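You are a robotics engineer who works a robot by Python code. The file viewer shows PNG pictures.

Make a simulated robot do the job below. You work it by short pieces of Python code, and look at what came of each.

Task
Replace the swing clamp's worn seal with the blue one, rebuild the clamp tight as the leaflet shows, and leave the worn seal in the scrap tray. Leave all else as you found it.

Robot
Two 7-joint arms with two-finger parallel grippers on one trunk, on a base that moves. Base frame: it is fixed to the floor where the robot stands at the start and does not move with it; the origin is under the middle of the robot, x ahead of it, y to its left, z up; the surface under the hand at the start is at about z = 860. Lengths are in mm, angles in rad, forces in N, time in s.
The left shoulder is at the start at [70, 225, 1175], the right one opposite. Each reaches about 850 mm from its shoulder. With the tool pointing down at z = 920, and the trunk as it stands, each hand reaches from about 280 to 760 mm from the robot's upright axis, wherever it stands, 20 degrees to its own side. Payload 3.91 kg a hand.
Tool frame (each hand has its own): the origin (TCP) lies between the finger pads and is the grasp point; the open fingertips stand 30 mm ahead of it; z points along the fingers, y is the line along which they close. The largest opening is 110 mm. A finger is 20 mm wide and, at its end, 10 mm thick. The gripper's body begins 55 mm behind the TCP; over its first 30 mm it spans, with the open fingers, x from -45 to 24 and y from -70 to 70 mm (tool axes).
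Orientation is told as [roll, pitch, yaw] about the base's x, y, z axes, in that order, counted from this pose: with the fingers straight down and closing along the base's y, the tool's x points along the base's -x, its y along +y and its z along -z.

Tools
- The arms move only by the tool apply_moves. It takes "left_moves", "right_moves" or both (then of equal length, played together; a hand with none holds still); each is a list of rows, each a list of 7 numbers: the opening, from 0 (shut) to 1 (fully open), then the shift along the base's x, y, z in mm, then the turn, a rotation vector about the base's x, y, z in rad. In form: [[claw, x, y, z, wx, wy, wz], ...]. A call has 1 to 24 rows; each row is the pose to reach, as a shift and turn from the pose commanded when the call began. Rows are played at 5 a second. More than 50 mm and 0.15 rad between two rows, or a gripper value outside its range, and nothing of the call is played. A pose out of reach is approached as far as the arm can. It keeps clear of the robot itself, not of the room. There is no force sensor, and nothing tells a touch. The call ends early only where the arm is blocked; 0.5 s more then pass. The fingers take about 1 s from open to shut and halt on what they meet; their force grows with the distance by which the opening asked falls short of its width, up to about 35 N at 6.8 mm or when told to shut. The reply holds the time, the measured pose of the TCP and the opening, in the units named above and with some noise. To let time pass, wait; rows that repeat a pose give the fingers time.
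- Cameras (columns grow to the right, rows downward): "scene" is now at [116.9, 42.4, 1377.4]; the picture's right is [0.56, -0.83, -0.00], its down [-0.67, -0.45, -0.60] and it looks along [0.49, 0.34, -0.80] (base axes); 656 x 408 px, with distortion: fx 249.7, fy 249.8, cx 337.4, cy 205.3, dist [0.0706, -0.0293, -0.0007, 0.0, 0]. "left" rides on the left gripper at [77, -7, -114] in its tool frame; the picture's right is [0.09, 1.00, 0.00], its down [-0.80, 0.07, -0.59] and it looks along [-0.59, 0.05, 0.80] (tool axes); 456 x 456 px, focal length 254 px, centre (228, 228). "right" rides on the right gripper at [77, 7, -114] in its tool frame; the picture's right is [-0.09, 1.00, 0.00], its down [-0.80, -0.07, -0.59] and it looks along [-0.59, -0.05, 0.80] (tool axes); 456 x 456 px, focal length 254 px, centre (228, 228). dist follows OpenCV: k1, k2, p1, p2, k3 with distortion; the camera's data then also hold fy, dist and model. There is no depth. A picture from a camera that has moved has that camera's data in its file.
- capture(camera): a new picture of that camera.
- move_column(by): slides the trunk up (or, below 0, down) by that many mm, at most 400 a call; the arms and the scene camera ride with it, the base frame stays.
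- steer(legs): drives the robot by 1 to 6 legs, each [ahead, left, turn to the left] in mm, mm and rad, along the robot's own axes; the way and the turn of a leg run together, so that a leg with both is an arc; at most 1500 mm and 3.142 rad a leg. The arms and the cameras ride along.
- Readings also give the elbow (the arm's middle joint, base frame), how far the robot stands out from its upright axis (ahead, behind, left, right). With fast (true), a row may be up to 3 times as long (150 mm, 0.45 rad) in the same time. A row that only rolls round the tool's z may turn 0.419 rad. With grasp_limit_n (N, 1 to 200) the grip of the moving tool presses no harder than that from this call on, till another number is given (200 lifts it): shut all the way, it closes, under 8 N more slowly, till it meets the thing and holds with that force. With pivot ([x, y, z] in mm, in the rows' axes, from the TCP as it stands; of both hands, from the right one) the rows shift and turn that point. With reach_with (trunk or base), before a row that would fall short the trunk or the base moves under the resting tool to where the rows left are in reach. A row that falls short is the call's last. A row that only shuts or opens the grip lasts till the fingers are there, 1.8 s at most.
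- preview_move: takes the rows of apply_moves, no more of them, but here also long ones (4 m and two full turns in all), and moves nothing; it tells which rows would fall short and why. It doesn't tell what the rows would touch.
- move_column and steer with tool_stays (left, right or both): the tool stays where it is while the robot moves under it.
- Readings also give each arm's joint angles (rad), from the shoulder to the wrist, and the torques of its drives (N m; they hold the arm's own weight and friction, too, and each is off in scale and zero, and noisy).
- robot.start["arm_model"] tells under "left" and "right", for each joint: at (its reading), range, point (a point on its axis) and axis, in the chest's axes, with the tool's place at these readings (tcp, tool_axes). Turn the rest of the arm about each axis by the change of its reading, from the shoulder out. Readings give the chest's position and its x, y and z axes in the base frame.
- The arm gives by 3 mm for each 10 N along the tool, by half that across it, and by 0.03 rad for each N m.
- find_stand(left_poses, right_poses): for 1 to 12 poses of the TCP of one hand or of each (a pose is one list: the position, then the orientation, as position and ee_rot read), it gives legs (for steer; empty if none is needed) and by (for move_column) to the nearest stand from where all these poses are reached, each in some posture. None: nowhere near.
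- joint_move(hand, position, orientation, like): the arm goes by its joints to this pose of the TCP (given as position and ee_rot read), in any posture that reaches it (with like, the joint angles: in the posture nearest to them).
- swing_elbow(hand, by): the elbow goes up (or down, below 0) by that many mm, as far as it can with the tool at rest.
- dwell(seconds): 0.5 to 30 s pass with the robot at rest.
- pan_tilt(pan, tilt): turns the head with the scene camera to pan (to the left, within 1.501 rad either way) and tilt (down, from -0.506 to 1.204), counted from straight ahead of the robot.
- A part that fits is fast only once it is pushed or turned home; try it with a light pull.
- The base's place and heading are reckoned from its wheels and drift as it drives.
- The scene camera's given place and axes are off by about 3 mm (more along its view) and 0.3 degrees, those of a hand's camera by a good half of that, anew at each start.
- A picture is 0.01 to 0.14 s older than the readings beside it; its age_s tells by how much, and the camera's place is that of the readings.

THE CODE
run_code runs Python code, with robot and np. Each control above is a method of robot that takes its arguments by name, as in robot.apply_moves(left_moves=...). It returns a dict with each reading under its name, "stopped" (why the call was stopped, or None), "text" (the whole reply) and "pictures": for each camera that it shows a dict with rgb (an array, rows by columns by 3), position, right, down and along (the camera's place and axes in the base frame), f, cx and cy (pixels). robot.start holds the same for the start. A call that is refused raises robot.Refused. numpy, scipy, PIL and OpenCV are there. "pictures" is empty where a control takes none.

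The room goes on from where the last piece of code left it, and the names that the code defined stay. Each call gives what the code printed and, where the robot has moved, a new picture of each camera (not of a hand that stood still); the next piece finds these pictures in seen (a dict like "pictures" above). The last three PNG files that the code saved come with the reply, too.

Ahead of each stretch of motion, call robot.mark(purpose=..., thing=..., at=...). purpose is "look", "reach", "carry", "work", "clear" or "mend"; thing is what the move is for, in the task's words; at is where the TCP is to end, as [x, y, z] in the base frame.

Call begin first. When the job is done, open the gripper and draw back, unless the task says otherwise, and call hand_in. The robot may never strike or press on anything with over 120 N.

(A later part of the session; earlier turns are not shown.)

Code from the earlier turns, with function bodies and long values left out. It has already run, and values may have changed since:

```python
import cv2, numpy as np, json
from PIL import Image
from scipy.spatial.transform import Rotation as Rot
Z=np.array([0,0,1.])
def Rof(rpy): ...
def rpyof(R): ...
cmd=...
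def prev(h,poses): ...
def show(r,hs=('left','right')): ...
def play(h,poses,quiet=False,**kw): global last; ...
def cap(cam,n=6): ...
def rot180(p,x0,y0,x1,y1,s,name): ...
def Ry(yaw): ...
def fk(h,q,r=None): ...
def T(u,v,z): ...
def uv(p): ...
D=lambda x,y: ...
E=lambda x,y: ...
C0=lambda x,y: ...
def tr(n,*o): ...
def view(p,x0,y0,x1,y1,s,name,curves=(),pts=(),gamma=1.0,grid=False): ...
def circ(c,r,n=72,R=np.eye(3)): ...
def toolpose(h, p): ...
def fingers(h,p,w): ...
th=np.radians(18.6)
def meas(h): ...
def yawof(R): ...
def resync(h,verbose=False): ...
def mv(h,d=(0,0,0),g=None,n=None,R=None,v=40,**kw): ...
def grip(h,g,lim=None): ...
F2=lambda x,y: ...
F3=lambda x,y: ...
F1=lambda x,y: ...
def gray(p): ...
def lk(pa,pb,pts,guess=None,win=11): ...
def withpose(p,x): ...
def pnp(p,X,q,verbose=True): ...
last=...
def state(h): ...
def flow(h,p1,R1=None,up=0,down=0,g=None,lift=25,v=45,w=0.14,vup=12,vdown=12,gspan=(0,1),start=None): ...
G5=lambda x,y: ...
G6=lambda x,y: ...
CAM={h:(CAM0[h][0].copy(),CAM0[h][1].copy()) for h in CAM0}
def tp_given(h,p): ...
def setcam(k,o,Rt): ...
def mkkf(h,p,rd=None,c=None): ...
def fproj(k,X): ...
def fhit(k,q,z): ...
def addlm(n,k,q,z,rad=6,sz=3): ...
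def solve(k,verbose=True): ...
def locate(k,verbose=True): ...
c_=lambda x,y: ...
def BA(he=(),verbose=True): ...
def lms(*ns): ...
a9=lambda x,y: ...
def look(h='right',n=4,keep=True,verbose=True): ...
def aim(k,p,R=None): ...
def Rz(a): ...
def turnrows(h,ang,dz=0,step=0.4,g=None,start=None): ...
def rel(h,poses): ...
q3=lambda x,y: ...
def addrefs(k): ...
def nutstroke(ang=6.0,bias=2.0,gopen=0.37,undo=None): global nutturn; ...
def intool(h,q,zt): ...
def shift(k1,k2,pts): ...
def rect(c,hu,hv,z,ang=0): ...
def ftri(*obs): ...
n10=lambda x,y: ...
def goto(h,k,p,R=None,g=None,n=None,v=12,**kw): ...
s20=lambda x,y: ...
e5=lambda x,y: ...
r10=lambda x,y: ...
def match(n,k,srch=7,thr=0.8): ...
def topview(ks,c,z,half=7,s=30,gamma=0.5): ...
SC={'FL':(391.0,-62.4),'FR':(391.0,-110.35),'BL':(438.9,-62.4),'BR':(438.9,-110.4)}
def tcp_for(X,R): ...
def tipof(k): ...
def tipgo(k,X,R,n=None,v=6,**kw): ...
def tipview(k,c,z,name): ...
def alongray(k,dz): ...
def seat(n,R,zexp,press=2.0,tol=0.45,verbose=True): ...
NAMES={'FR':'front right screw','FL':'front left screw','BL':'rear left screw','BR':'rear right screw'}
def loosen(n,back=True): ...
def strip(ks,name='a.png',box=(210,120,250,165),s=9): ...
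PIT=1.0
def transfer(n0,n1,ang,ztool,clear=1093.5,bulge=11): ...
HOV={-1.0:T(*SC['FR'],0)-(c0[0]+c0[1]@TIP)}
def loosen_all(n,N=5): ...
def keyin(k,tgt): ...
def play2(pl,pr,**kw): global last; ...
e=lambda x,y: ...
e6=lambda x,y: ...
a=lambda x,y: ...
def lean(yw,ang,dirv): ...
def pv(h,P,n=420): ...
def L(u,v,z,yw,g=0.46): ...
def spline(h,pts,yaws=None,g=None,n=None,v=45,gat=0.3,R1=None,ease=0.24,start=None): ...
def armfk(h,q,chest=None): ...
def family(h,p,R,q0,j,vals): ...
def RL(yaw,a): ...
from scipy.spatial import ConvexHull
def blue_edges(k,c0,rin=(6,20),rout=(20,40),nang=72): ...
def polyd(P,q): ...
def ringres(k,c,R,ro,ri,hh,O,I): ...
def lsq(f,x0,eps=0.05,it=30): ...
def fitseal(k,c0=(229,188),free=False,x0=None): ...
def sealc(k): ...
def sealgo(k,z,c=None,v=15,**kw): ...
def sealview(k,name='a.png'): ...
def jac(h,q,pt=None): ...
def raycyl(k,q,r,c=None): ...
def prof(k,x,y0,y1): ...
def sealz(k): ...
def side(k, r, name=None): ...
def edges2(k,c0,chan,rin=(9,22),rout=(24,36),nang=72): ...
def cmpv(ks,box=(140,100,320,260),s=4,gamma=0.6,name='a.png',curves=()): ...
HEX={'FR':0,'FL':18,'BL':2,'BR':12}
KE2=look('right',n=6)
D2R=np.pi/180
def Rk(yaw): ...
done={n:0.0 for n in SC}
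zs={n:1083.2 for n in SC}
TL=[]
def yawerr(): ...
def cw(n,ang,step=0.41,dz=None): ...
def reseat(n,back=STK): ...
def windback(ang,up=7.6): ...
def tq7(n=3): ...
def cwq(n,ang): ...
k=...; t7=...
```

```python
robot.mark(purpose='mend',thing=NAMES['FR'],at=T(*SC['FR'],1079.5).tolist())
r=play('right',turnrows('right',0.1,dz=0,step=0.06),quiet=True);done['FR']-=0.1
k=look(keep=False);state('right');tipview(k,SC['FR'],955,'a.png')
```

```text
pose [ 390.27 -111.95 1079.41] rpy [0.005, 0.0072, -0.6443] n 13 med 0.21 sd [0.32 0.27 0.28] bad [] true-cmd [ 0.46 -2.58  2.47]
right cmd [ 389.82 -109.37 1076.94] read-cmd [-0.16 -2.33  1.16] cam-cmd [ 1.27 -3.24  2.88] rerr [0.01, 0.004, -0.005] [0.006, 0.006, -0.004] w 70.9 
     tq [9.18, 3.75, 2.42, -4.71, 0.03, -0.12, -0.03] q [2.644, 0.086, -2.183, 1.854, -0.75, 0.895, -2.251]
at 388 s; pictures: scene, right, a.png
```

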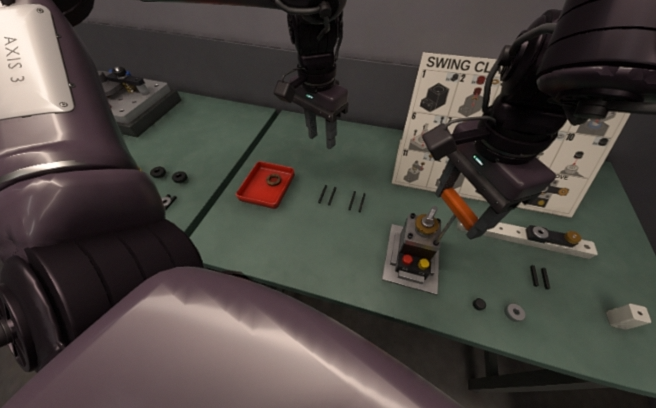

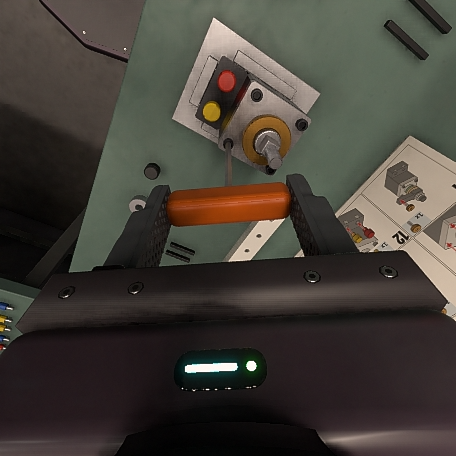

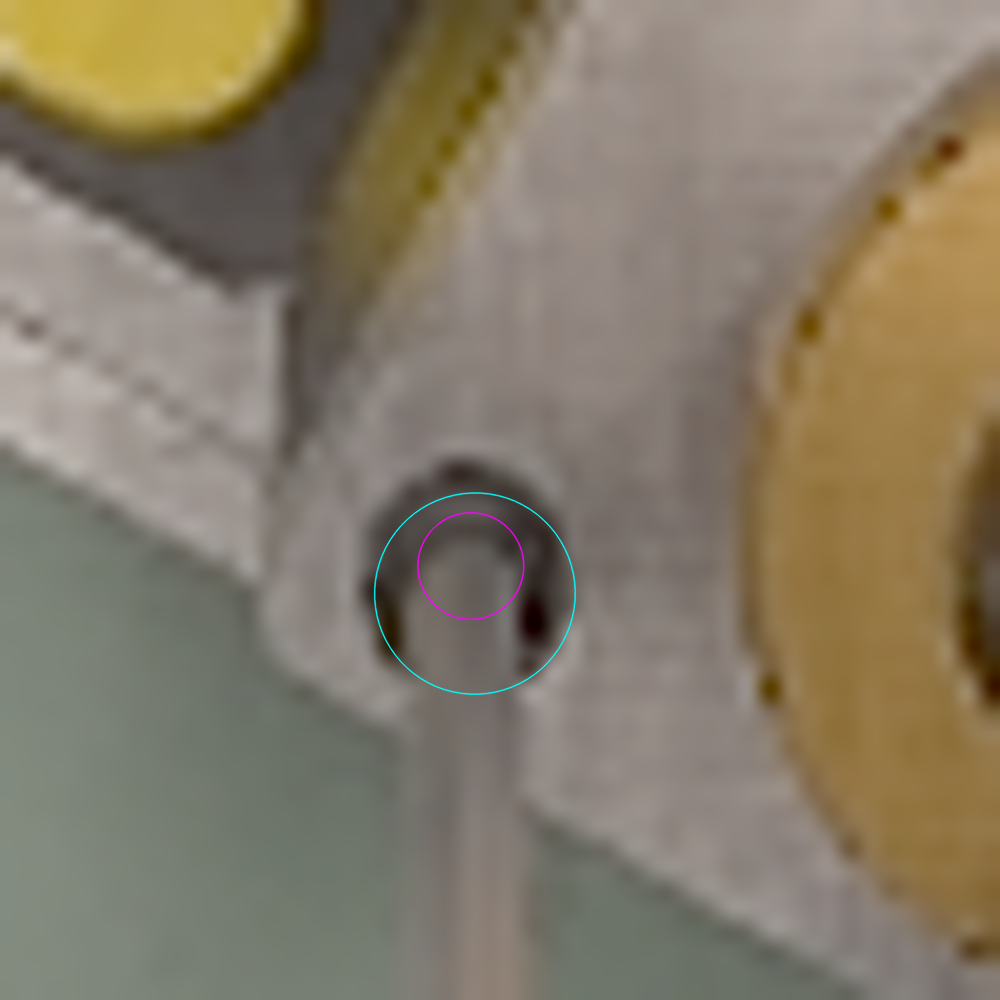

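```python
robot.mark(purpose='work',thing=NAMES['FR'],at=T(*SC['FR'],1079).tolist())
t7=cwq('FR',0.55)
for i in range(12):
    if abs(t7)>0.62: break
    t7=cwq('FR',0.12)
k=look(keep=False);TL.append(k);strip(TL[-2:],s=9)
```

```text
turns 4.324 tq7 0.38 yawerr 0.020 w 70.9 q7 -1.784 
  turns 4.343 tq7 0.43 yawerr 0.020 w 70.9 q7 -1.681 
  turns 4.362 tq7 0.46 yawerr 0.020 w 70.9 q7 -1.573 
  turns 4.382 tq7 0.48 yawerr 0.018 w 70.9 q7 -1.464 
  turns 4.401 tq7 0.53 yawerr 0.024 w 70.9 q7 -1.361 
  turns 4.420 tq7 0.52 yawerr 0.029 w 70.9 q7 -1.264 
  turns 4.439 tq7 0.54 yawerr 0.024 w 70.9 q7 -1.148 
  turns 4.458 tq7 0.55 yawerr 0.024 w 70.9 q7 -1.038 
  turns 4.477 tq7 0.61 yawerr 0.030 w 70.9 q7 -0.937 
  turns 4.496 tq7 0.62 yawerr 0.026 w 70.9 q7 -0.822 
  turns 4.515 tq7 0.60 yawerr 0.022 w 70.9 q7 -0.707 
  turns 4.534 tq7 1.55 yawerr 0.062 w 71.6 q7 -0.632 
  pose [ 390.25 -110.35 1079.64] rpy [-0.004, 0.0065, -2.4511] n 10 med 0.32 sd [0.37 0.39 0.33] bad ['pFL', 'k3'] true-cmd [ 0.44 -0.98  3.  ]
at 395 s; pictures: scene, right, a.png
```

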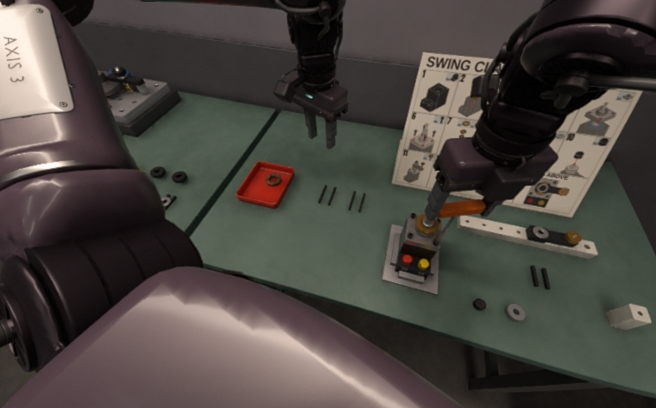

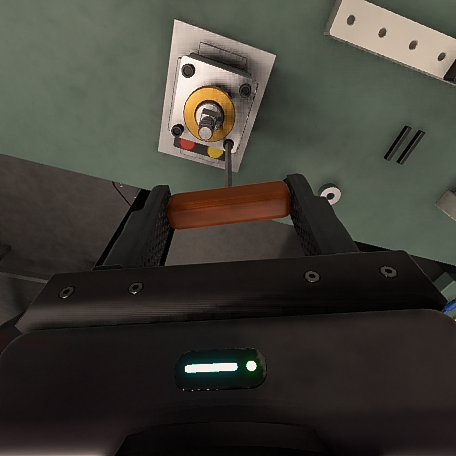

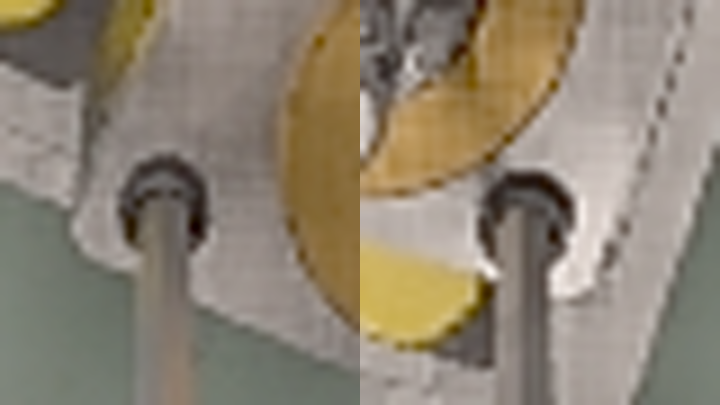

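```python
r=play('right',turnrows('right',0.14,dz=1.0,step=0.14),quiet=True);state('right')
k=look(keep=False);cmpv([KE2,k],box=(150,130,310,240),s=5);tipview(k,SC['FR'],955,'b.png');print(uv(tipof(k)))
```

```text
right cmd [ 389.82 -109.37 1077.65] read-cmd [ 0.57 -1.1  -0.15] cam-cmd [-0.26 -1.31  2.16] rerr [0.009, 0.001, -0.004] [0.011, 0.003, -0.003] w 71.6 
     tq [11.17, 3.94, 5.14, -4.78, -0.22, -0.06, 0.02] q [2.41, 0.175, -1.925, 1.798, -1.169, 0.754, -0.705]
  pose [ 390.8  -110.61 1079.17] rpy [-0.0062, 0.0056, -2.3738] n 10 med 0.30 sd [0.37 0.38 0.33] bad ['k5'] true-cmd [ 0.98 -1.23  1.52]
[ 391.9  -109.87  951.97]
at 395 s; pictures: scene, right, a.png, b.png
```

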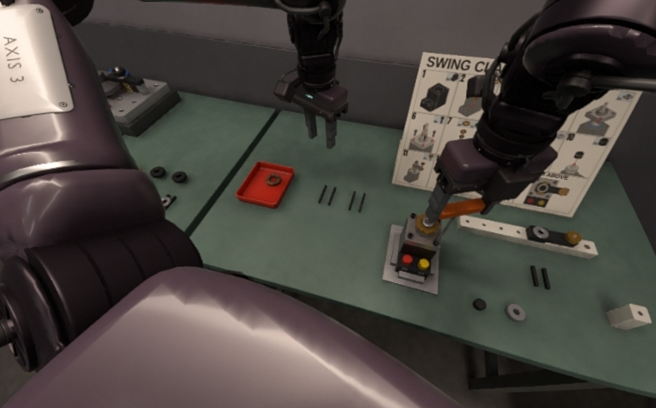

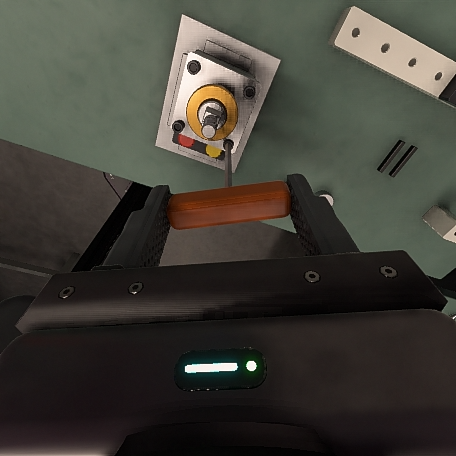

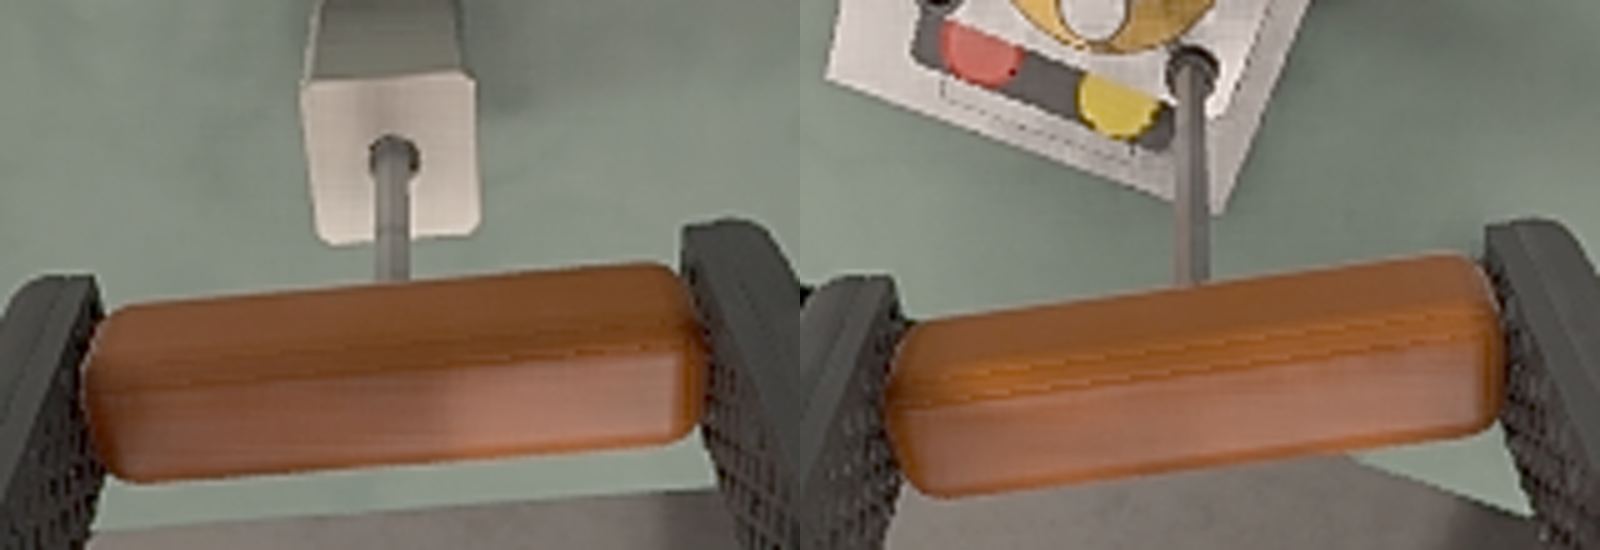

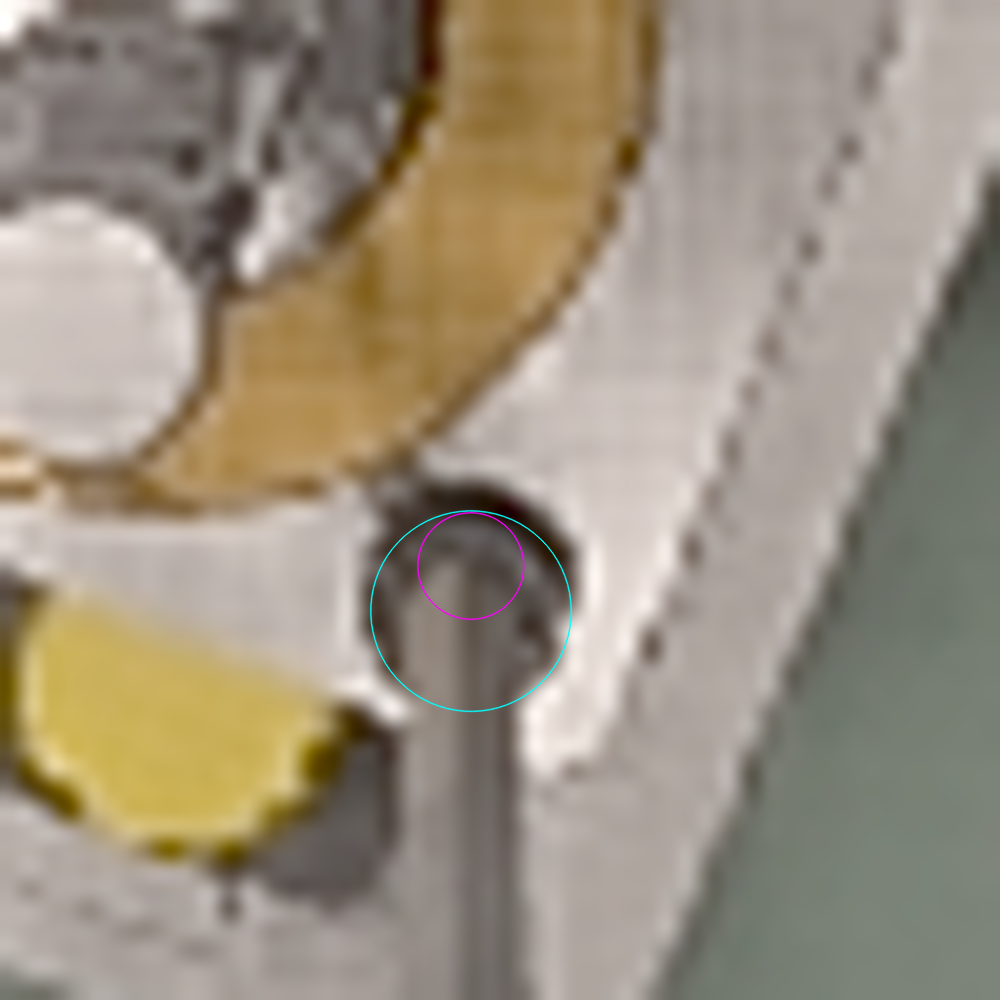

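```python
TIP=np.array([0.0,0.5,127.2]);TW=3.0;HOV[1.0]=T(2.0,-1.4,0)
def goscrew(n0,n1,k0deg=-30):
    yw=th+(k0deg+HEX[n1]-TW)*D2R;ang=yw-rpyof(cmd['right']['R'])[2];ang=ang%(2*np.pi)
    print('turn',ang)
    r=transfer(n0,n1,ang,1090.5);state('right')
    k=look(n=5);print(uv(tipof(k)));tipview(k,SC[n1],959,'a.png');return k
k=goscrew('FR','BL')
```

```text
turn 2.1526845302862925
right cmd [ 436.59  -61.33 1090.1 ] read-cmd [-0.64 -2.12  0.7 ] cam-cmd [ 1.22 -2.41  1.12] rerr [-0.0, 0.004, 0.003] [-0.002, 0.004, 0.004] w 71.6 
     tq [11.18, 7.22, 2.21, -7.57, 0.07, 0.12, 0.01] q [2.648, -0.14, -2.25, 1.606, -0.599, 1.03, -2.595]
  pose [ 436.53  -63.88 1090.84] rpy [-0.0007, 0.0036, -0.2131] n 17 med 0.17 sd [0.35 0.26 0.18] bad [] true-cmd [-0.06 -2.55  0.74]
[436.35 -63.29 963.64]
at 398 s; pictures: scene, right, a.png
```

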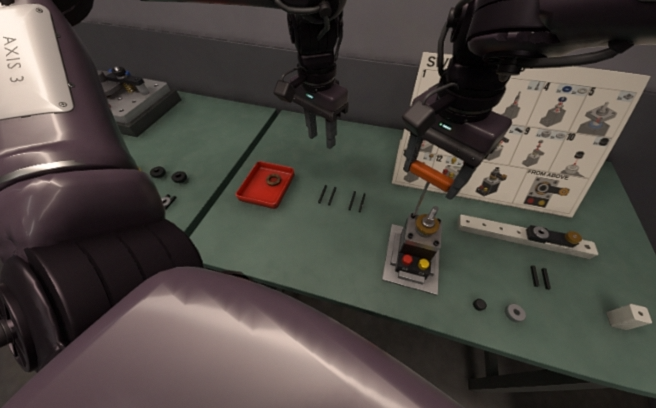

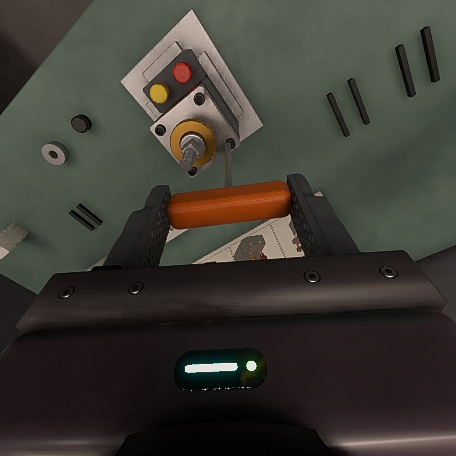

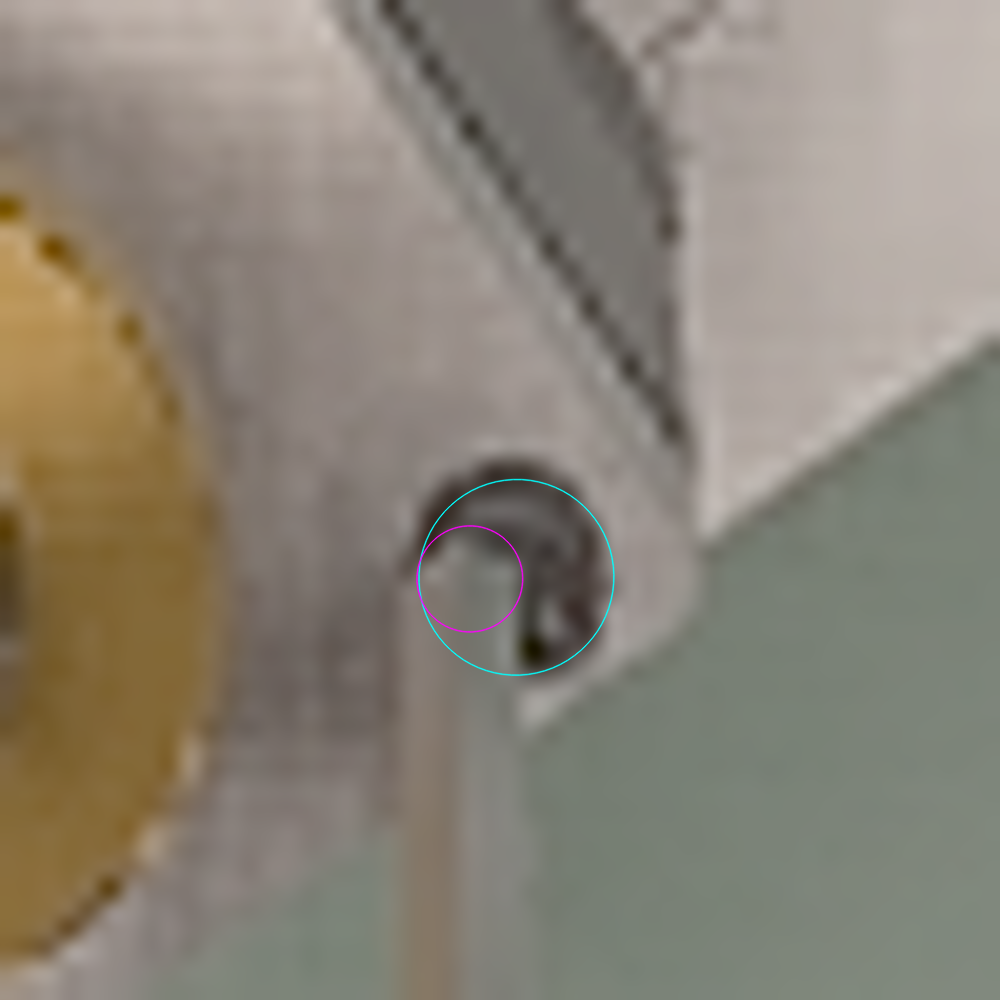

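```python
TIP=np.array([-0.2,0.4,127.2]);STK2=305*D2R
def cw(n,ang,step=0.41,idle=0.0):
    r=play('right',turnrows('right',-ang,dz=-(ang-idle)*PIT/2/np.pi,step=step),quiet=True)
    k=look(keep=False,verbose=False,n=3);done[n]+=ang-idle;dzz=k['o'][2]-zs[n];zs[n]=k['o'][2];TL.append(k)
    print(n,'turns %.3f'%(done[n]/2/np.pi),'z %.2f'%k['o'][2],'dz %.2f'%dzz,'tip',uv(tipof(k))[:2],'z-cmd %.2f'%(k['o'][2]-k['cmd'][0][2]),'n',len(k['obs']),'q7',last['right_joint angles'][6],'tq7',last['right_joint torques'][6],'yawerr %.3f'%yawerr(),'w',last['right_gripper_width'],r['stopped'] or '')
    return k
if reseat('BL',back=0):
    k=cw('BL',318*D2R)
strip(TL[-2:],s=9)
```

```text
hover tip [436.47 -63.47 963.65] err [2.38 1.17] n 17;   hover tip [439.74 -62.15 963.27] err [-0.89 -0.15] n 16; seated z 1083.23 (exp 1083.20) tip [438.66 -62.55 956.03] z-cmd 2.40 free 0.37
BL turns 0.883 z 1082.23 dz -0.97 tip [438.78 -62.87] z-cmd 2.28 n 17 q7 2.58 tq7 0.05 yawerr -0.003 w 71.2
at 402 s; pictures: scene, right, a.png
```

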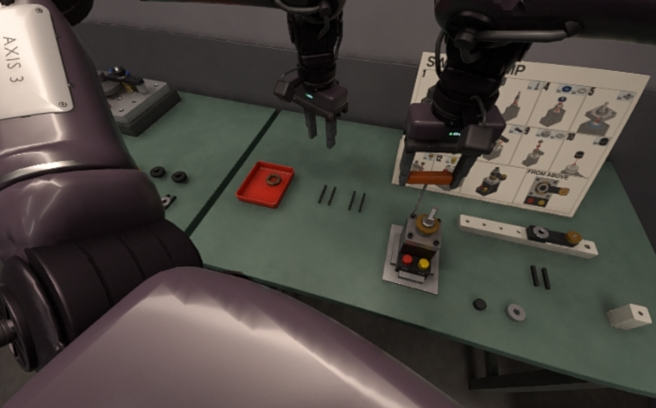

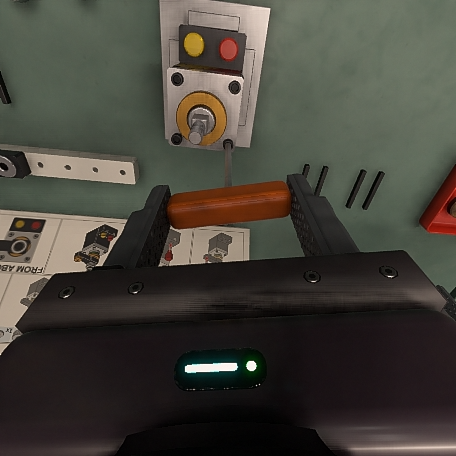

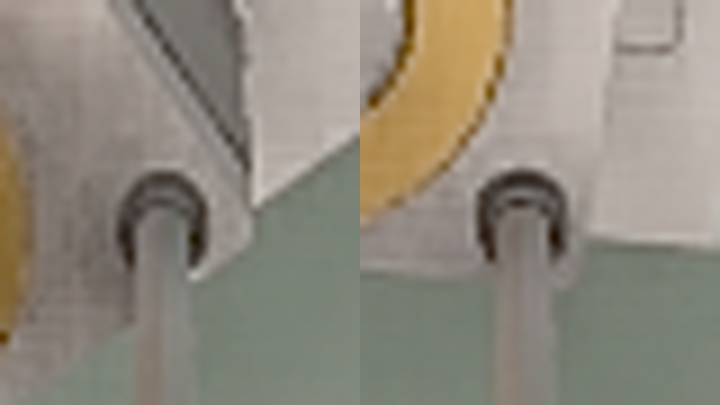

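```python
WB=T(0,0,0)
def rundown(n,N):
    for i in range(N):
        if not reseat(n,STK2): return False
        cw(n,STK2,idle=5*D2R)
    return True
if rundown('BL',3) and reseat('BL',STK2):
    k=cw('BL',(3.9*2*np.pi-done['BL'])+5*D2R,idle=5*D2R)
strip(TL[-6:],s=5)
```

```text
hover tip [439.52 -62.6  960.72] err [-0.67  0.3 ] n 13; seated z 1082.01 (exp 1082.23) tip [438.51 -62.18 954.81] z-cmd 2.15 free 0.37
BL turns 1.717 z 1081.27 dz -0.96 tip [438.55 -62.91] z-cmd 2.25 n 16 q7 2.595 tq7 0.06 yawerr -0.005 w 71.2 
   hover tip [438.89 -61.74 959.99] err [-0.04 -0.56] n 14; seated z 1081.15 (exp 1081.27) tip [438.79 -62.46 953.95] z-cmd 2.45 free 0.57
BL turns 2.550 z 1080.64 dz -0.63 tip [438.76 -62.87] z-cmd 2.77 n 16 q7 2.578 tq7 0.05 yawerr -0.005 w 71.1 
   hover tip [438.35 -62.5  959.12] err [0.5 0.2] n 14; seated z 1080.40 (exp 1080.64) tip [438.83 -62.61 953.2 ] z-cmd 2.61 free 0.85
BL turns 3.383 z 1079.72 dz -0.92 tip [438.9  -62.81] z-cmd 2.77 n 16 q7 2.583 tq7 0.04 yawerr 0.007 w 71.1 
   hover tip [437.83 -62.24 957.99] err [ 1.02 -0.06] n 13; seated z 1079.61 (exp 1079.72) tip [439.06 -62.8  952.41] z-cmd 2.52 free 0.64
BL turns 3.900 z 1079.75 dz 0.02 tip [439.11 -62.58] z-cmd 3.18 n 8 q7 0.586 tq7 0.14 yawerr 0.005 w 71.1
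at 431 s; pictures: scene, right, a.png
```

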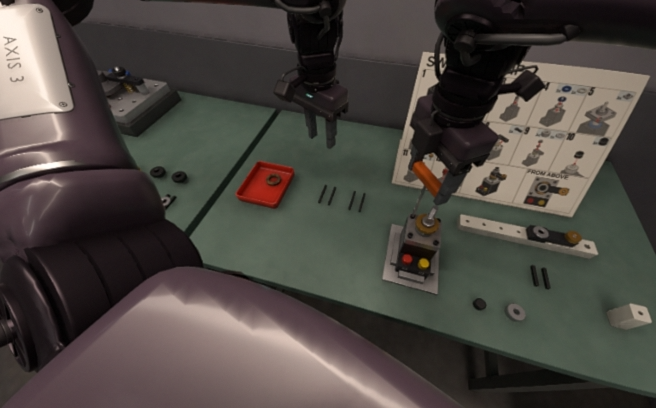

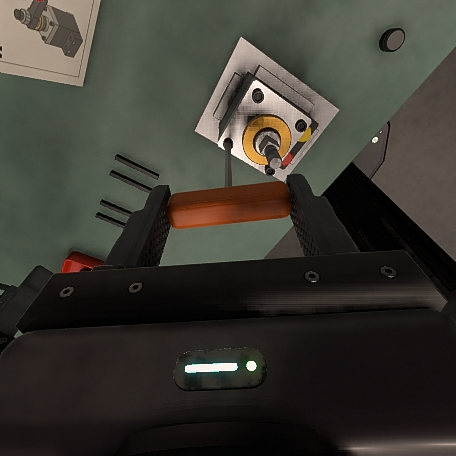

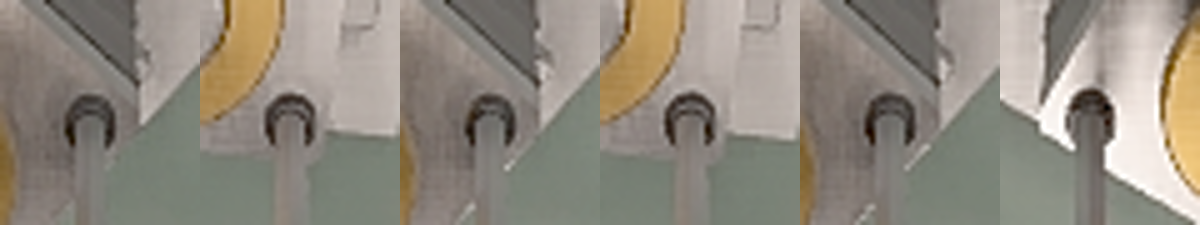

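```python
print({k:last[k] for k in last if 'allow' in k})
for a_ in(2.6,2.8,2.95,3.05):
    print(a_,pv('right',turnrows('right',-a_,dz=-0.45,step=0.41),200))
```

```text
{"right joints allow a turn about the tool's z of": [2.443, -3.491]}
2.6 right hand would fall short: row 7 (row 7: joint 5, 7 at its end (1 is at the shoulder); short by 1.0 mm and 0.07 rad; another posture of the arm reaches the last pose; with reach_with the robot looks
2.8 right hand would fall short: row 7 (row 7: joint 5, 7 at its end (1 is at the shoulder); short by 2.0 mm and 0.279 rad; another posture of the arm reaches the last pose; with reach_with the robot look
2.95 right hand would fall short: row 7, 8 (row 7: joint 5, 7 at its end (1 is at the shoulder); short by 0.0 mm and 0.07 rad; another posture of the arm reaches the last pose; with reach_with the robot lo
3.05 right hand would fall short: row 7, 8 (row 7: joint 5, 7 at its end (1 is at the shoulder); short by 1.0 mm and 0.14 rad; another posture of the arm reaches the last pose; with reach_with the robot lo
at 431 s; pictures: scene
```

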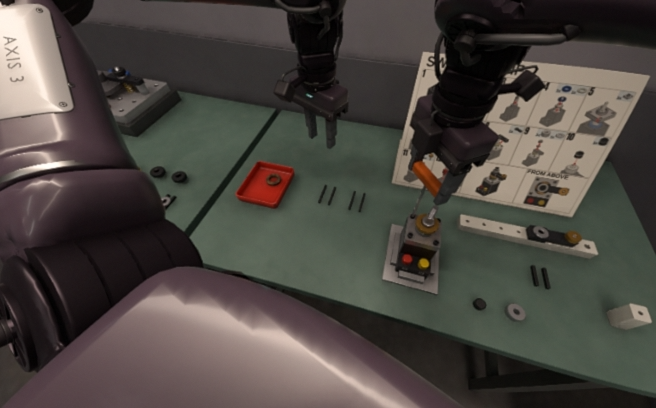

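```python
def finish(n,target,tmax=0.85):
    """turn to just short of the expected stop, then creep until the torque jumps"""
    rem=(target-0.022)*2*np.pi-done[n]
    t7=cwq(n,rem) if rem>0.05 else 0
    for i in range(14):
        if t7>tmax: break
        t7=cwq(n,0.05)
    return t7
k=cw('BL',2.1)
r_=(0.63-last['right_joint torques'][6])/1.08;print('stop expected at',done['BL']/2/np.pi+r_)
zs['BL']=min(zs['BL'],1079.3)
if reseat('BL',STK2):
    done['BL']-=5*D2R
    t7=finish('BL',4.355)
strip(TL[-2:],s=9)
```

```text
BL turns 4.234 z 1077.25 dz -2.50 tip [439.49 -62.02] z-cmd 1.01 n 17 q7 2.691 tq7 -0.02 yawerr -0.004 w 17.2 
stop expected at 4.836077232344833
   hover tip [440.17 -62.62 957.47] err [-1.32  0.32] n 12;   hover tip [438.99 -62.69 957.63] err [-0.14  0.39] n 11; seated z 1078.26 (exp 1077.25) tip [439.83 -63.03 951.07] z-cmd 4.01 free 0.99
  turns 4.333 tq7 1.38 yawerr 0.047 w 26.8 q7 -1.735
at 439 s; pictures: scene, right, a.png
```

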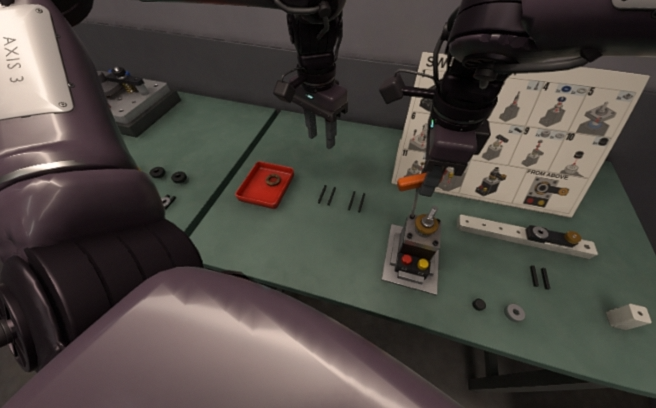

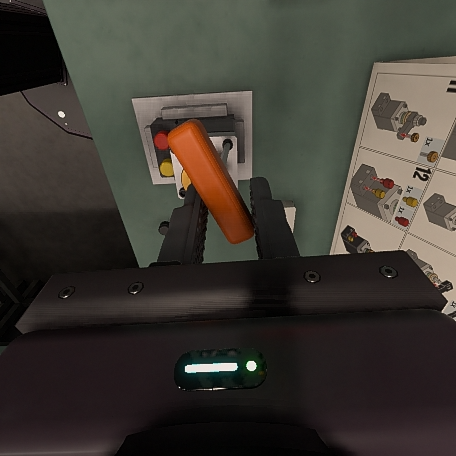

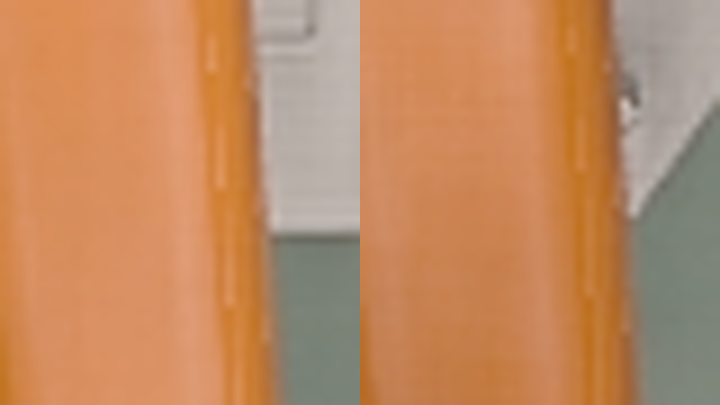

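```python
robot.mark(purpose='mend',thing='hex key',at=cmd['right']['p'].tolist())
KX0=look(keep=False)
r=play('right',turnrows('right',0.46,dz=1.5,step=0.16),quiet=True);state('right')
KX1=look(keep=False,n=6);print(uv(tipof(KX1)));print('TIP from socket',KX1['Rt'].T@(T(*SC['BL'],952)-KX1['o']))
cmpv([TL[-2],TL[-1],KX1],box=(170,100,290,260),s=4)
ps=cap('scene',8);view(ps,380,130,480,260,8,'b.png',gamma=0.7)
```

```text
pose [ 439.44  -63.58 1077.34] rpy [0.001, 0.0032, -1.2153] n 5 med 0.19 sd [0.41 0.41 0.5 ] bad ['k2'] true-cmd [ 2.   -3.86  3.2 ]
right cmd [ 437.44  -59.72 1075.65] read-cmd [ 0.54 -1.46 -0.15] cam-cmd [ 1.12 -1.6   1.43] rerr [0.004, 0.003, 0.009] [-0.001, 0.006, 0.01] w 17.5 
     tq [11.32, 6.84, 3.34, -5.8, 0.0, 0.18, 0.05] q [2.578, -0.129, -2.199, 1.597, -0.709, 0.974, -2.073]
  pose [ 438.01  -61.29 1076.69] rpy [-0.0005, 0.0033, -0.7927] n 4 med 0.14 sd [0.41 0.41 0.52] bad ['k2'] true-cmd [ 0.57 -1.57  1.04]
[438.21 -60.95 949.49]
TIP from socket [ -1.69   0.38 124.68]
at 440 s; pictures: scene, right, a.png, b.png
```

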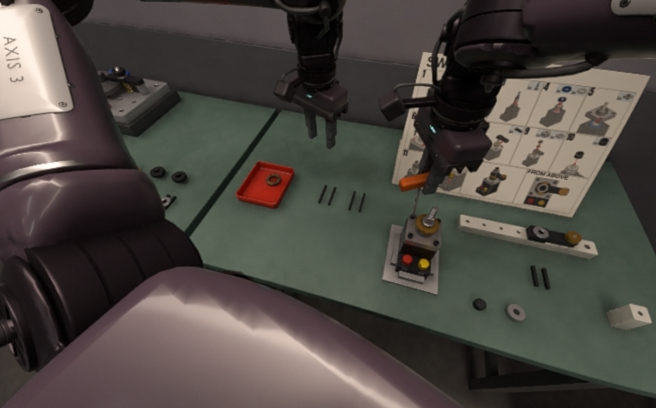

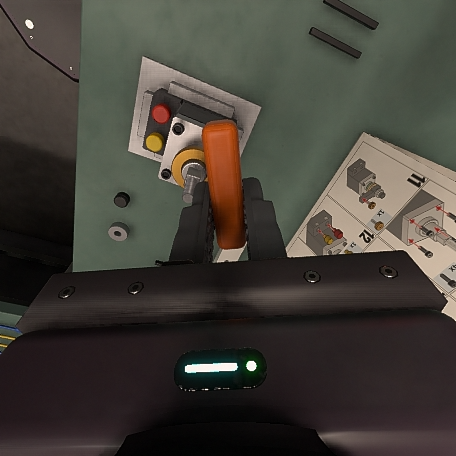

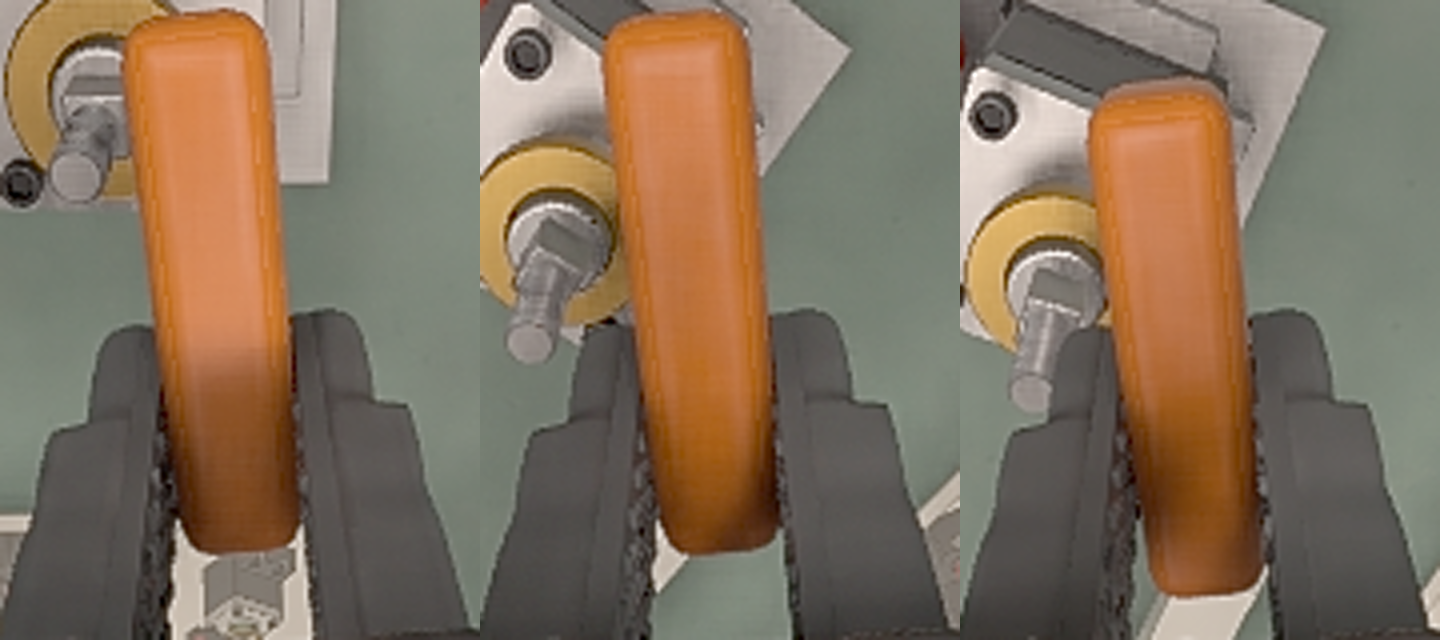

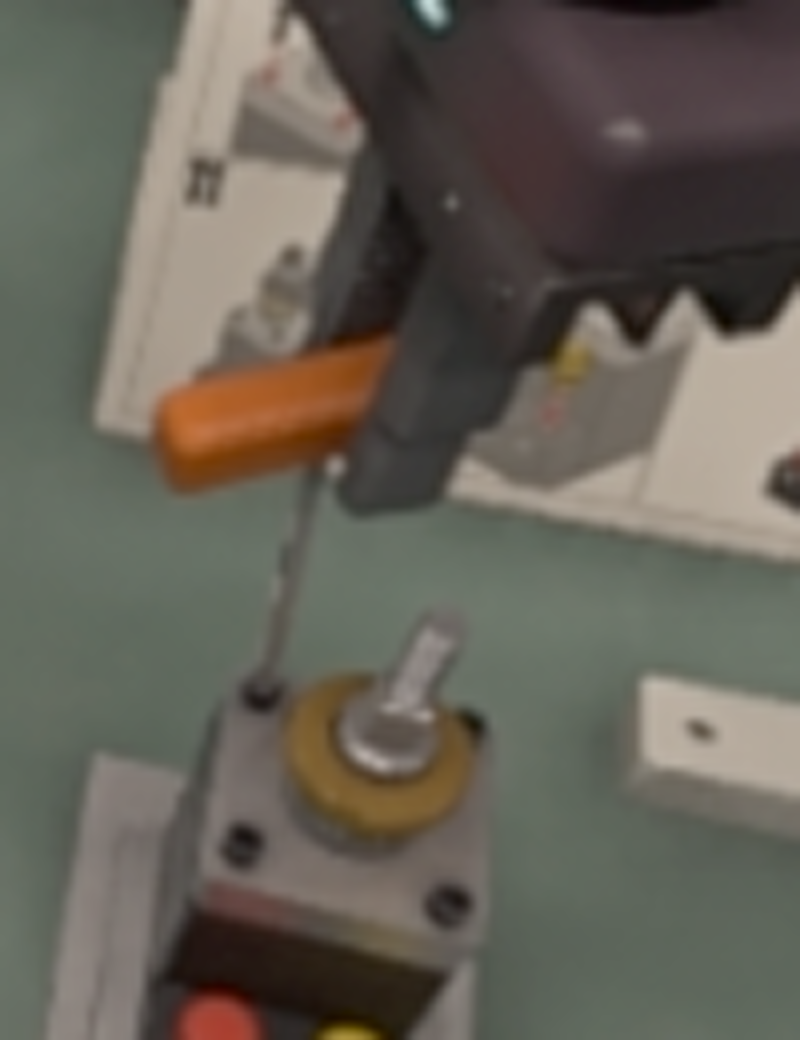

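```python
def boxpts(c,R,a=36,b=9,h=9,r=3.5):
    P=[]
    for sx in(-1,1):
        for sy in(-1,1):
            for sz in(-1,1):
                cc=np.array([sx*(a-r),sy*(b-r),sz*(h-r)])
                for d in SPH: P.append(cc+r*d)
    return c+np.array(P)@R.T
rng=np.random.default_rng(0);SPH=rng.normal(size=(260,3));SPH/=np.linalg.norm(SPH,axis=1)[:,None]
def toolproj(h,X):
    t,Rct=CAM[h];d=(np.atleast_2d(X)-t)@Rct.T;return 228+254.2*d[:,:2]/d[:,2:]
def orange_contour(k):
    im=cv2.resize(k['rgb'],None,fx=4,fy=4,interpolation=cv2.INTER_CUBIC).astype(float)
    m=((im[...,0]-im[...,1])/(im[...,0]+8)>0.33)&((im[...,0]-im[...,2])/(im[...,0]+8)>0.45)
    m[:,:600]=0;m[:,1250:]=0;m[:380]=0;m[1030:]=0
    m=cv2.morphologyEx(m.astype(np.uint8),cv2.MORPH_OPEN,np.ones((7,7),np.uint8))
    cs,_=cv2.findContours(m,cv2.RETR_EXTERNAL,cv2.CHAIN_APPROX_NONE);c=max(cs,key=cv2.contourArea)[:,0]
    hull=cv2.convexHull(c);d=np.array([cv2.pointPolygonTest(hull,(float(a),float(b)),True) for a,b in c])
    return ((c[d<3]+0.5)/4-0.5)[::6]
def fithandle(k,x0,dims=None,R0=np.eye(3),freeR=(0,1,2)):
    C_=orange_contour(k)
    def mk(x):
        rv=np.zeros(3);rv[list(freeR)]=x[3:3+len(freeR)]/40;R=Rot.from_rotvec(rv).as_matrix()@R0
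        dm=dims if dims is not None else (36,*x[3+len(freeR):])
        q=toolproj('right',boxpts(x[:3],R,*dm));return q[ConvexHull(q).vertices],R
    x,e=lsq(lambda x:polyd(mk(x)[0],C_),x0,eps=0.1,it=25);return x,e,mk(x),C_
x,e,(H_,R_),C_=fithandle(KE2,[0,0,19,0,9,9,3.5],R0=Rot.from_rotvec([0,0,np.pi/2]).as_matrix(),freeR=(2,));print('ends grip',x,e)
DIM=(36,*x[4:])
for nm,k in(('before twist',TL[-1]),('now',KX1)):
    x,e,(H_,R_),C_=fithandle(k,[0,0,17,0,0],dims=DIM,freeR=(1,2));print(nm,x[:3],'pitch,yaw',x[3:]/40,e,'tip by handle',x[:3]+R_@[0,0,108])
    print('   socket in tool',k['Rt'].T@(T(*SC['BL'],952)-k['o']))
im=cv2.resize(KX1['rgb'][100:270,170:290],None,fx=6,fy=6,interpolation=cv2.INTER_CUBIC).copy()
cv2.polylines(im,[(((H_-[170,100]+.5)*6-.5)*16).astype(np.int32)],True,(0,255,255),1,cv2.LINE_AA,4);Image.fromarray(im).save('a.png')
```

```text
ends grip [ 0.58  0.51 15.44  0.02  7.88 11.47  5.89] 0.10528774470816701
before twist [21.17  0.78  4.18] pitch,yaw [ 0.22 -0.  ] 0.6512439036309361 tip by handle [ 44.59   0.76 109.6 ]
   socket in tool [  0.98   0.11 126.26]
now [14.36  0.69  2.11] pitch,yaw [ 0.23 -0.01] 0.44629195890143875 tip by handle [ 39.46   0.57 107.16]
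   socket in tool [ -1.69   0.38 124.68]
at 440 s; pictures: a.png
```

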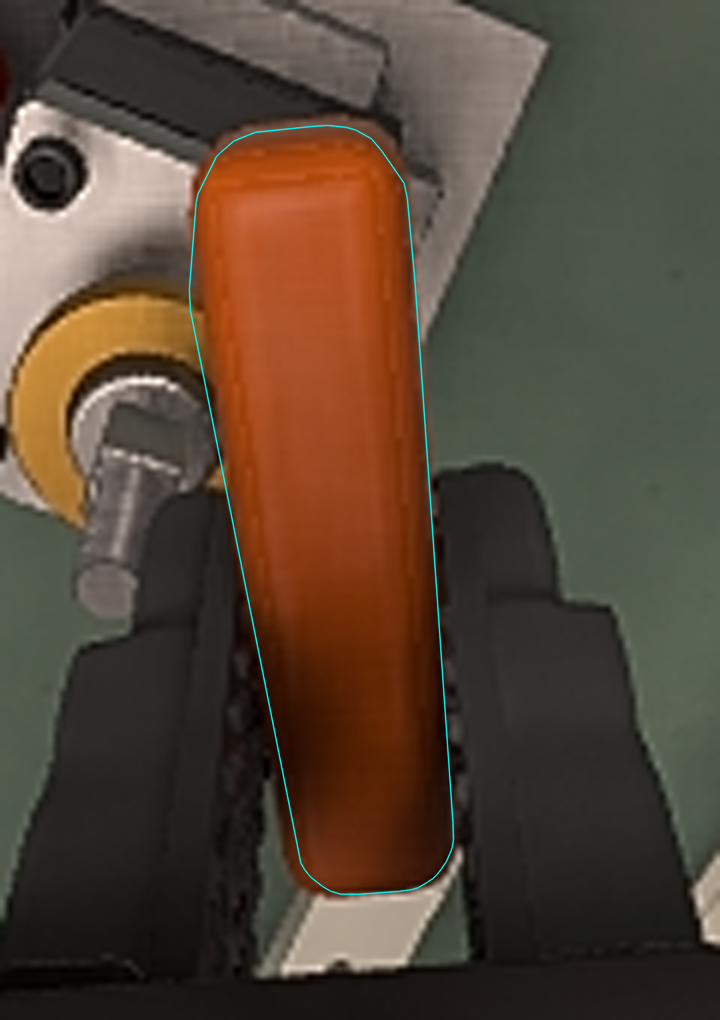

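```python
def orange_contour(k):
    im=cv2.resize(k['rgb'],None,fx=4,fy=4,interpolation=cv2.INTER_CUBIC).astype(float)
    m=((im[...,0]-im[...,1])/(im[...,0]+8)>0.38)&((im[...,0]-im[...,2])/(im[...,0]+8)>0.45)
    m[:,:600]=0;m[:,1250:]=0;m[:380]=0;m[1030:]=0
    m=cv2.morphologyEx(m.astype(np.uint8),cv2.MORPH_OPEN,np.ones((31,31),np.uint8))
    m0=((im[...,0]-im[...,1])/(im[...,0]+8)>0.33)&((im[...,0]-im[...,2])/(im[...,0]+8)>0.45)
    m=(cv2.dilate(m,np.ones((9,9),np.uint8))&m0).astype(np.uint8)
    cs,_=cv2.findContours(m,cv2.RETR_EXTERNAL,cv2.CHAIN_APPROX_NONE);c=max(cs,key=cv2.contourArea)[:,0]
    return ((c+0.5)/4-0.5)[::6]
DIM=(36,9,9,4.5)
x,e,(H_,R_),C_=fithandle(KE2,[0,0,19,0],dims=DIM,R0=Rot.from_rotvec([0,0,np.pi/2]).as_matrix(),freeR=(2,));print('ends grip',x,e);LK=127.2-x[2]
ims=[]
for nm,k in(('before twist',TL[-1]),('now',KX1)):
    C_=orange_contour(k);tip=k['Rt'].T@(T(*SC['BL'],952)-k['o'])
    def mk(x):
        R=Rot.from_rotvec(np.array([x[0],x[1],x[2]])/100).as_matrix();c=tip+[0,0,x[3]]-R@[0,0,LK];q=toolproj('right',boxpts(c,R,*DIM));return q[ConvexHull(q).vertices],c
    x,e=lsq(lambda x:polyd(mk(x)[0],C_),[0,0,0,0],eps=0.1);H_,c=mk(x);print(nm,'tilt',x[:3]/100,'dz',x[3],'centre',c,'tip',tip,e)
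    im=cv2.resize(k['rgb'][95:270,170:290],None,fx=5,fy=5,interpolation=cv2.INTER_CUBIC).copy()
    cv2.polylines(im,[(((H_-[170,95]+.5)*5-.5)*16).astype(np.int32)],True,(0,255,255),1,cv2.LINE_AA,4);ims.append(im)
Image.fromarray(np.hstack(ims)).save('a.png')
```

```text
ends grip [-1.28  0.39 18.22 -0.02] 0.1666552326314597
before twist tilt [-0.   -0.17  0.  ] dz -3.106872774692368 centre [18.91 -0.2  15.66] tip [  0.98   0.11 126.26] 0.31430818618238165
now tilt [-0.01 -0.11 -0.01] dz -1.335903093591848 centre [10.11 -0.34 15.01] tip [ -1.69   0.38 124.68] 0.2942512011150634
at 440 s; pictures: a.png
```

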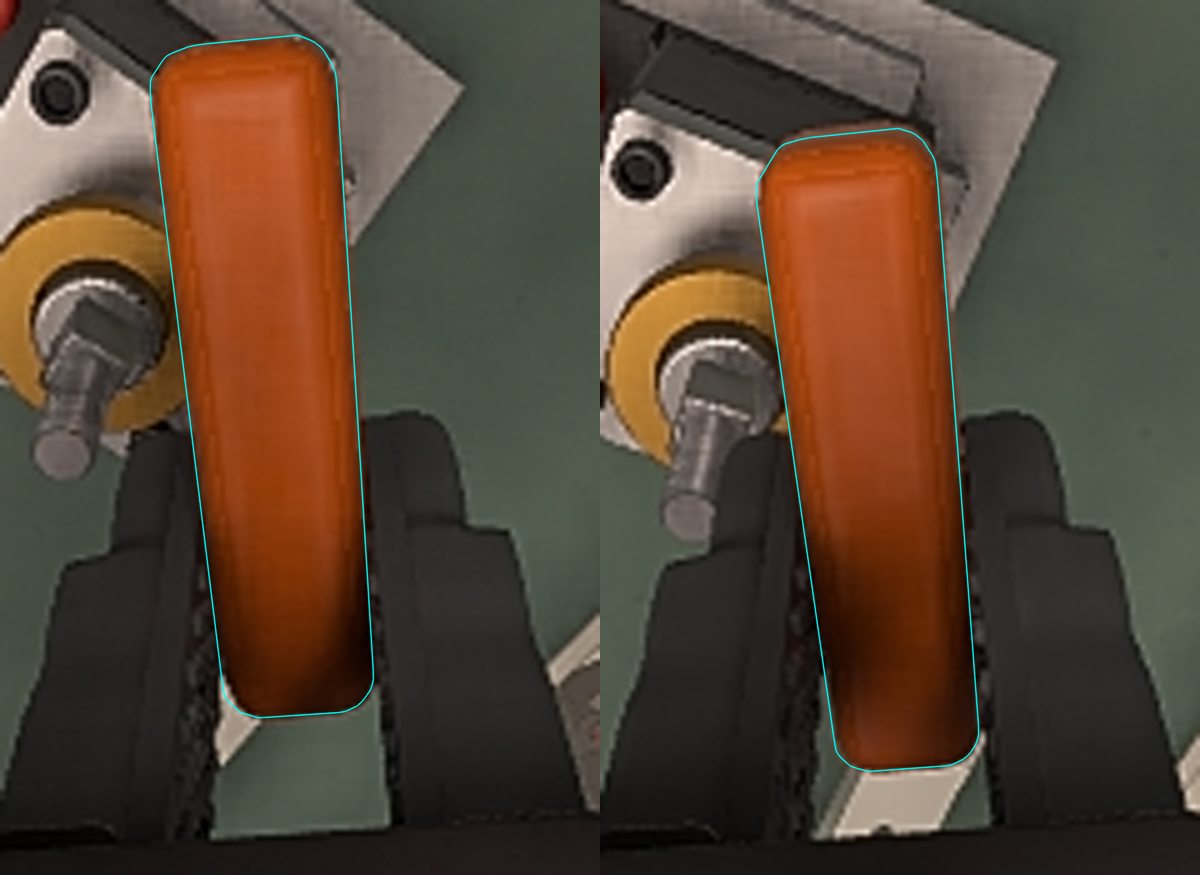

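```python
TIP=np.array([-1.6,0.4,124.0]);Rkt=Rot.from_rotvec([-0.008,-0.108,0]).as_matrix()
Rs_=Ry(-2.816)@Rkt.T
c0=cmd['right'];tip0=c0['p']+c0['R']@TIP
up=[(c0['p']+Z*8,c0['R'],0.0),(c0['p']+Z*19,c0['R'],0.0)]
st=dict(p=tip0+Z*19,R=c0['R'],g=0.0)
Pt=spline('right',[(452,-88,980),(447,-160,986),(412,-320,975),(378,-440,945),(373.3,-454.6,920)],R1=Rs_,start=st,v=42)
P=up+[(p-R@TIP,R,g) for p,R,g in Pt]
print([np.round(uv(p)).tolist() for p,R,g in Pt]);t_=pv('right',P);print(t_)
if 'every row' in t_:
    robot.mark(purpose='mend',thing='hex key',at=P[-1][0].tolist())
    r=play('right',P,quiet=True,fast=True);state('right')
    KX2=look(keep=False,n=6);print(uv(tipof(KX2)))
    view(KX2,150,90,310,260,6,'a.png',gamma=0.6,curves=[circ(T(375.3,-456.2,910),4.5),circ(tipof(KX2),2.8)])
    ps=cap('scene',8);view(ps,596,260,656,340,12,'b.png',gamma=0.7,curves=[circ(T(375.3,-456.2,910),4.5),np.array([tipof(KX2),tipof(KX2)+Z*100])])
```

```text
[[451.0, -82.0, 979.0], [451.0, -108.0, 983.0], [449.0, -138.0, 985.0], [446.0, -172.0, 986.0], [440.0, -208.0, 985.0], [431.0, -247.0, 982.0], [421.0, -286.0, 979.0], [411.0, -324.0, 974.0], [401.0, -362.0, 969.0], [391.0, -397.0, 962.0], [383.0, -424.0, 954.0], [377.0, -442.0, 943.0], [373.0, -455.0, 920.0]]
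every row is in reach
right cmd [ 361.53 -455.24 1043.45] read-cmd [ 0.93 -1.83 -0.05] cam-cmd [ 1.32 -1.61  1.49] rerr [0.001, -0.001, 0.004] [0.003, 0.0, 0.004] w 17.2 
     tq [11.73, -6.65, 7.76, -3.83, 0.32, -0.01, 0.02] q [2.552, 0.904, -2.44, 1.805, -1.306, 0.485, -1.155]
  pose [ 363.28 -455.98 1043.27] rpy [-0.0078, 0.1088, -2.8129] n 3 med 0.18 sd [0.39 0.45 0.61] bad ['st1'] true-cmd [ 1.76 -0.73 -0.18]
[ 375.16 -455.32  919.83]
at 444 s; pictures: scene, right, a.png, b.png
```

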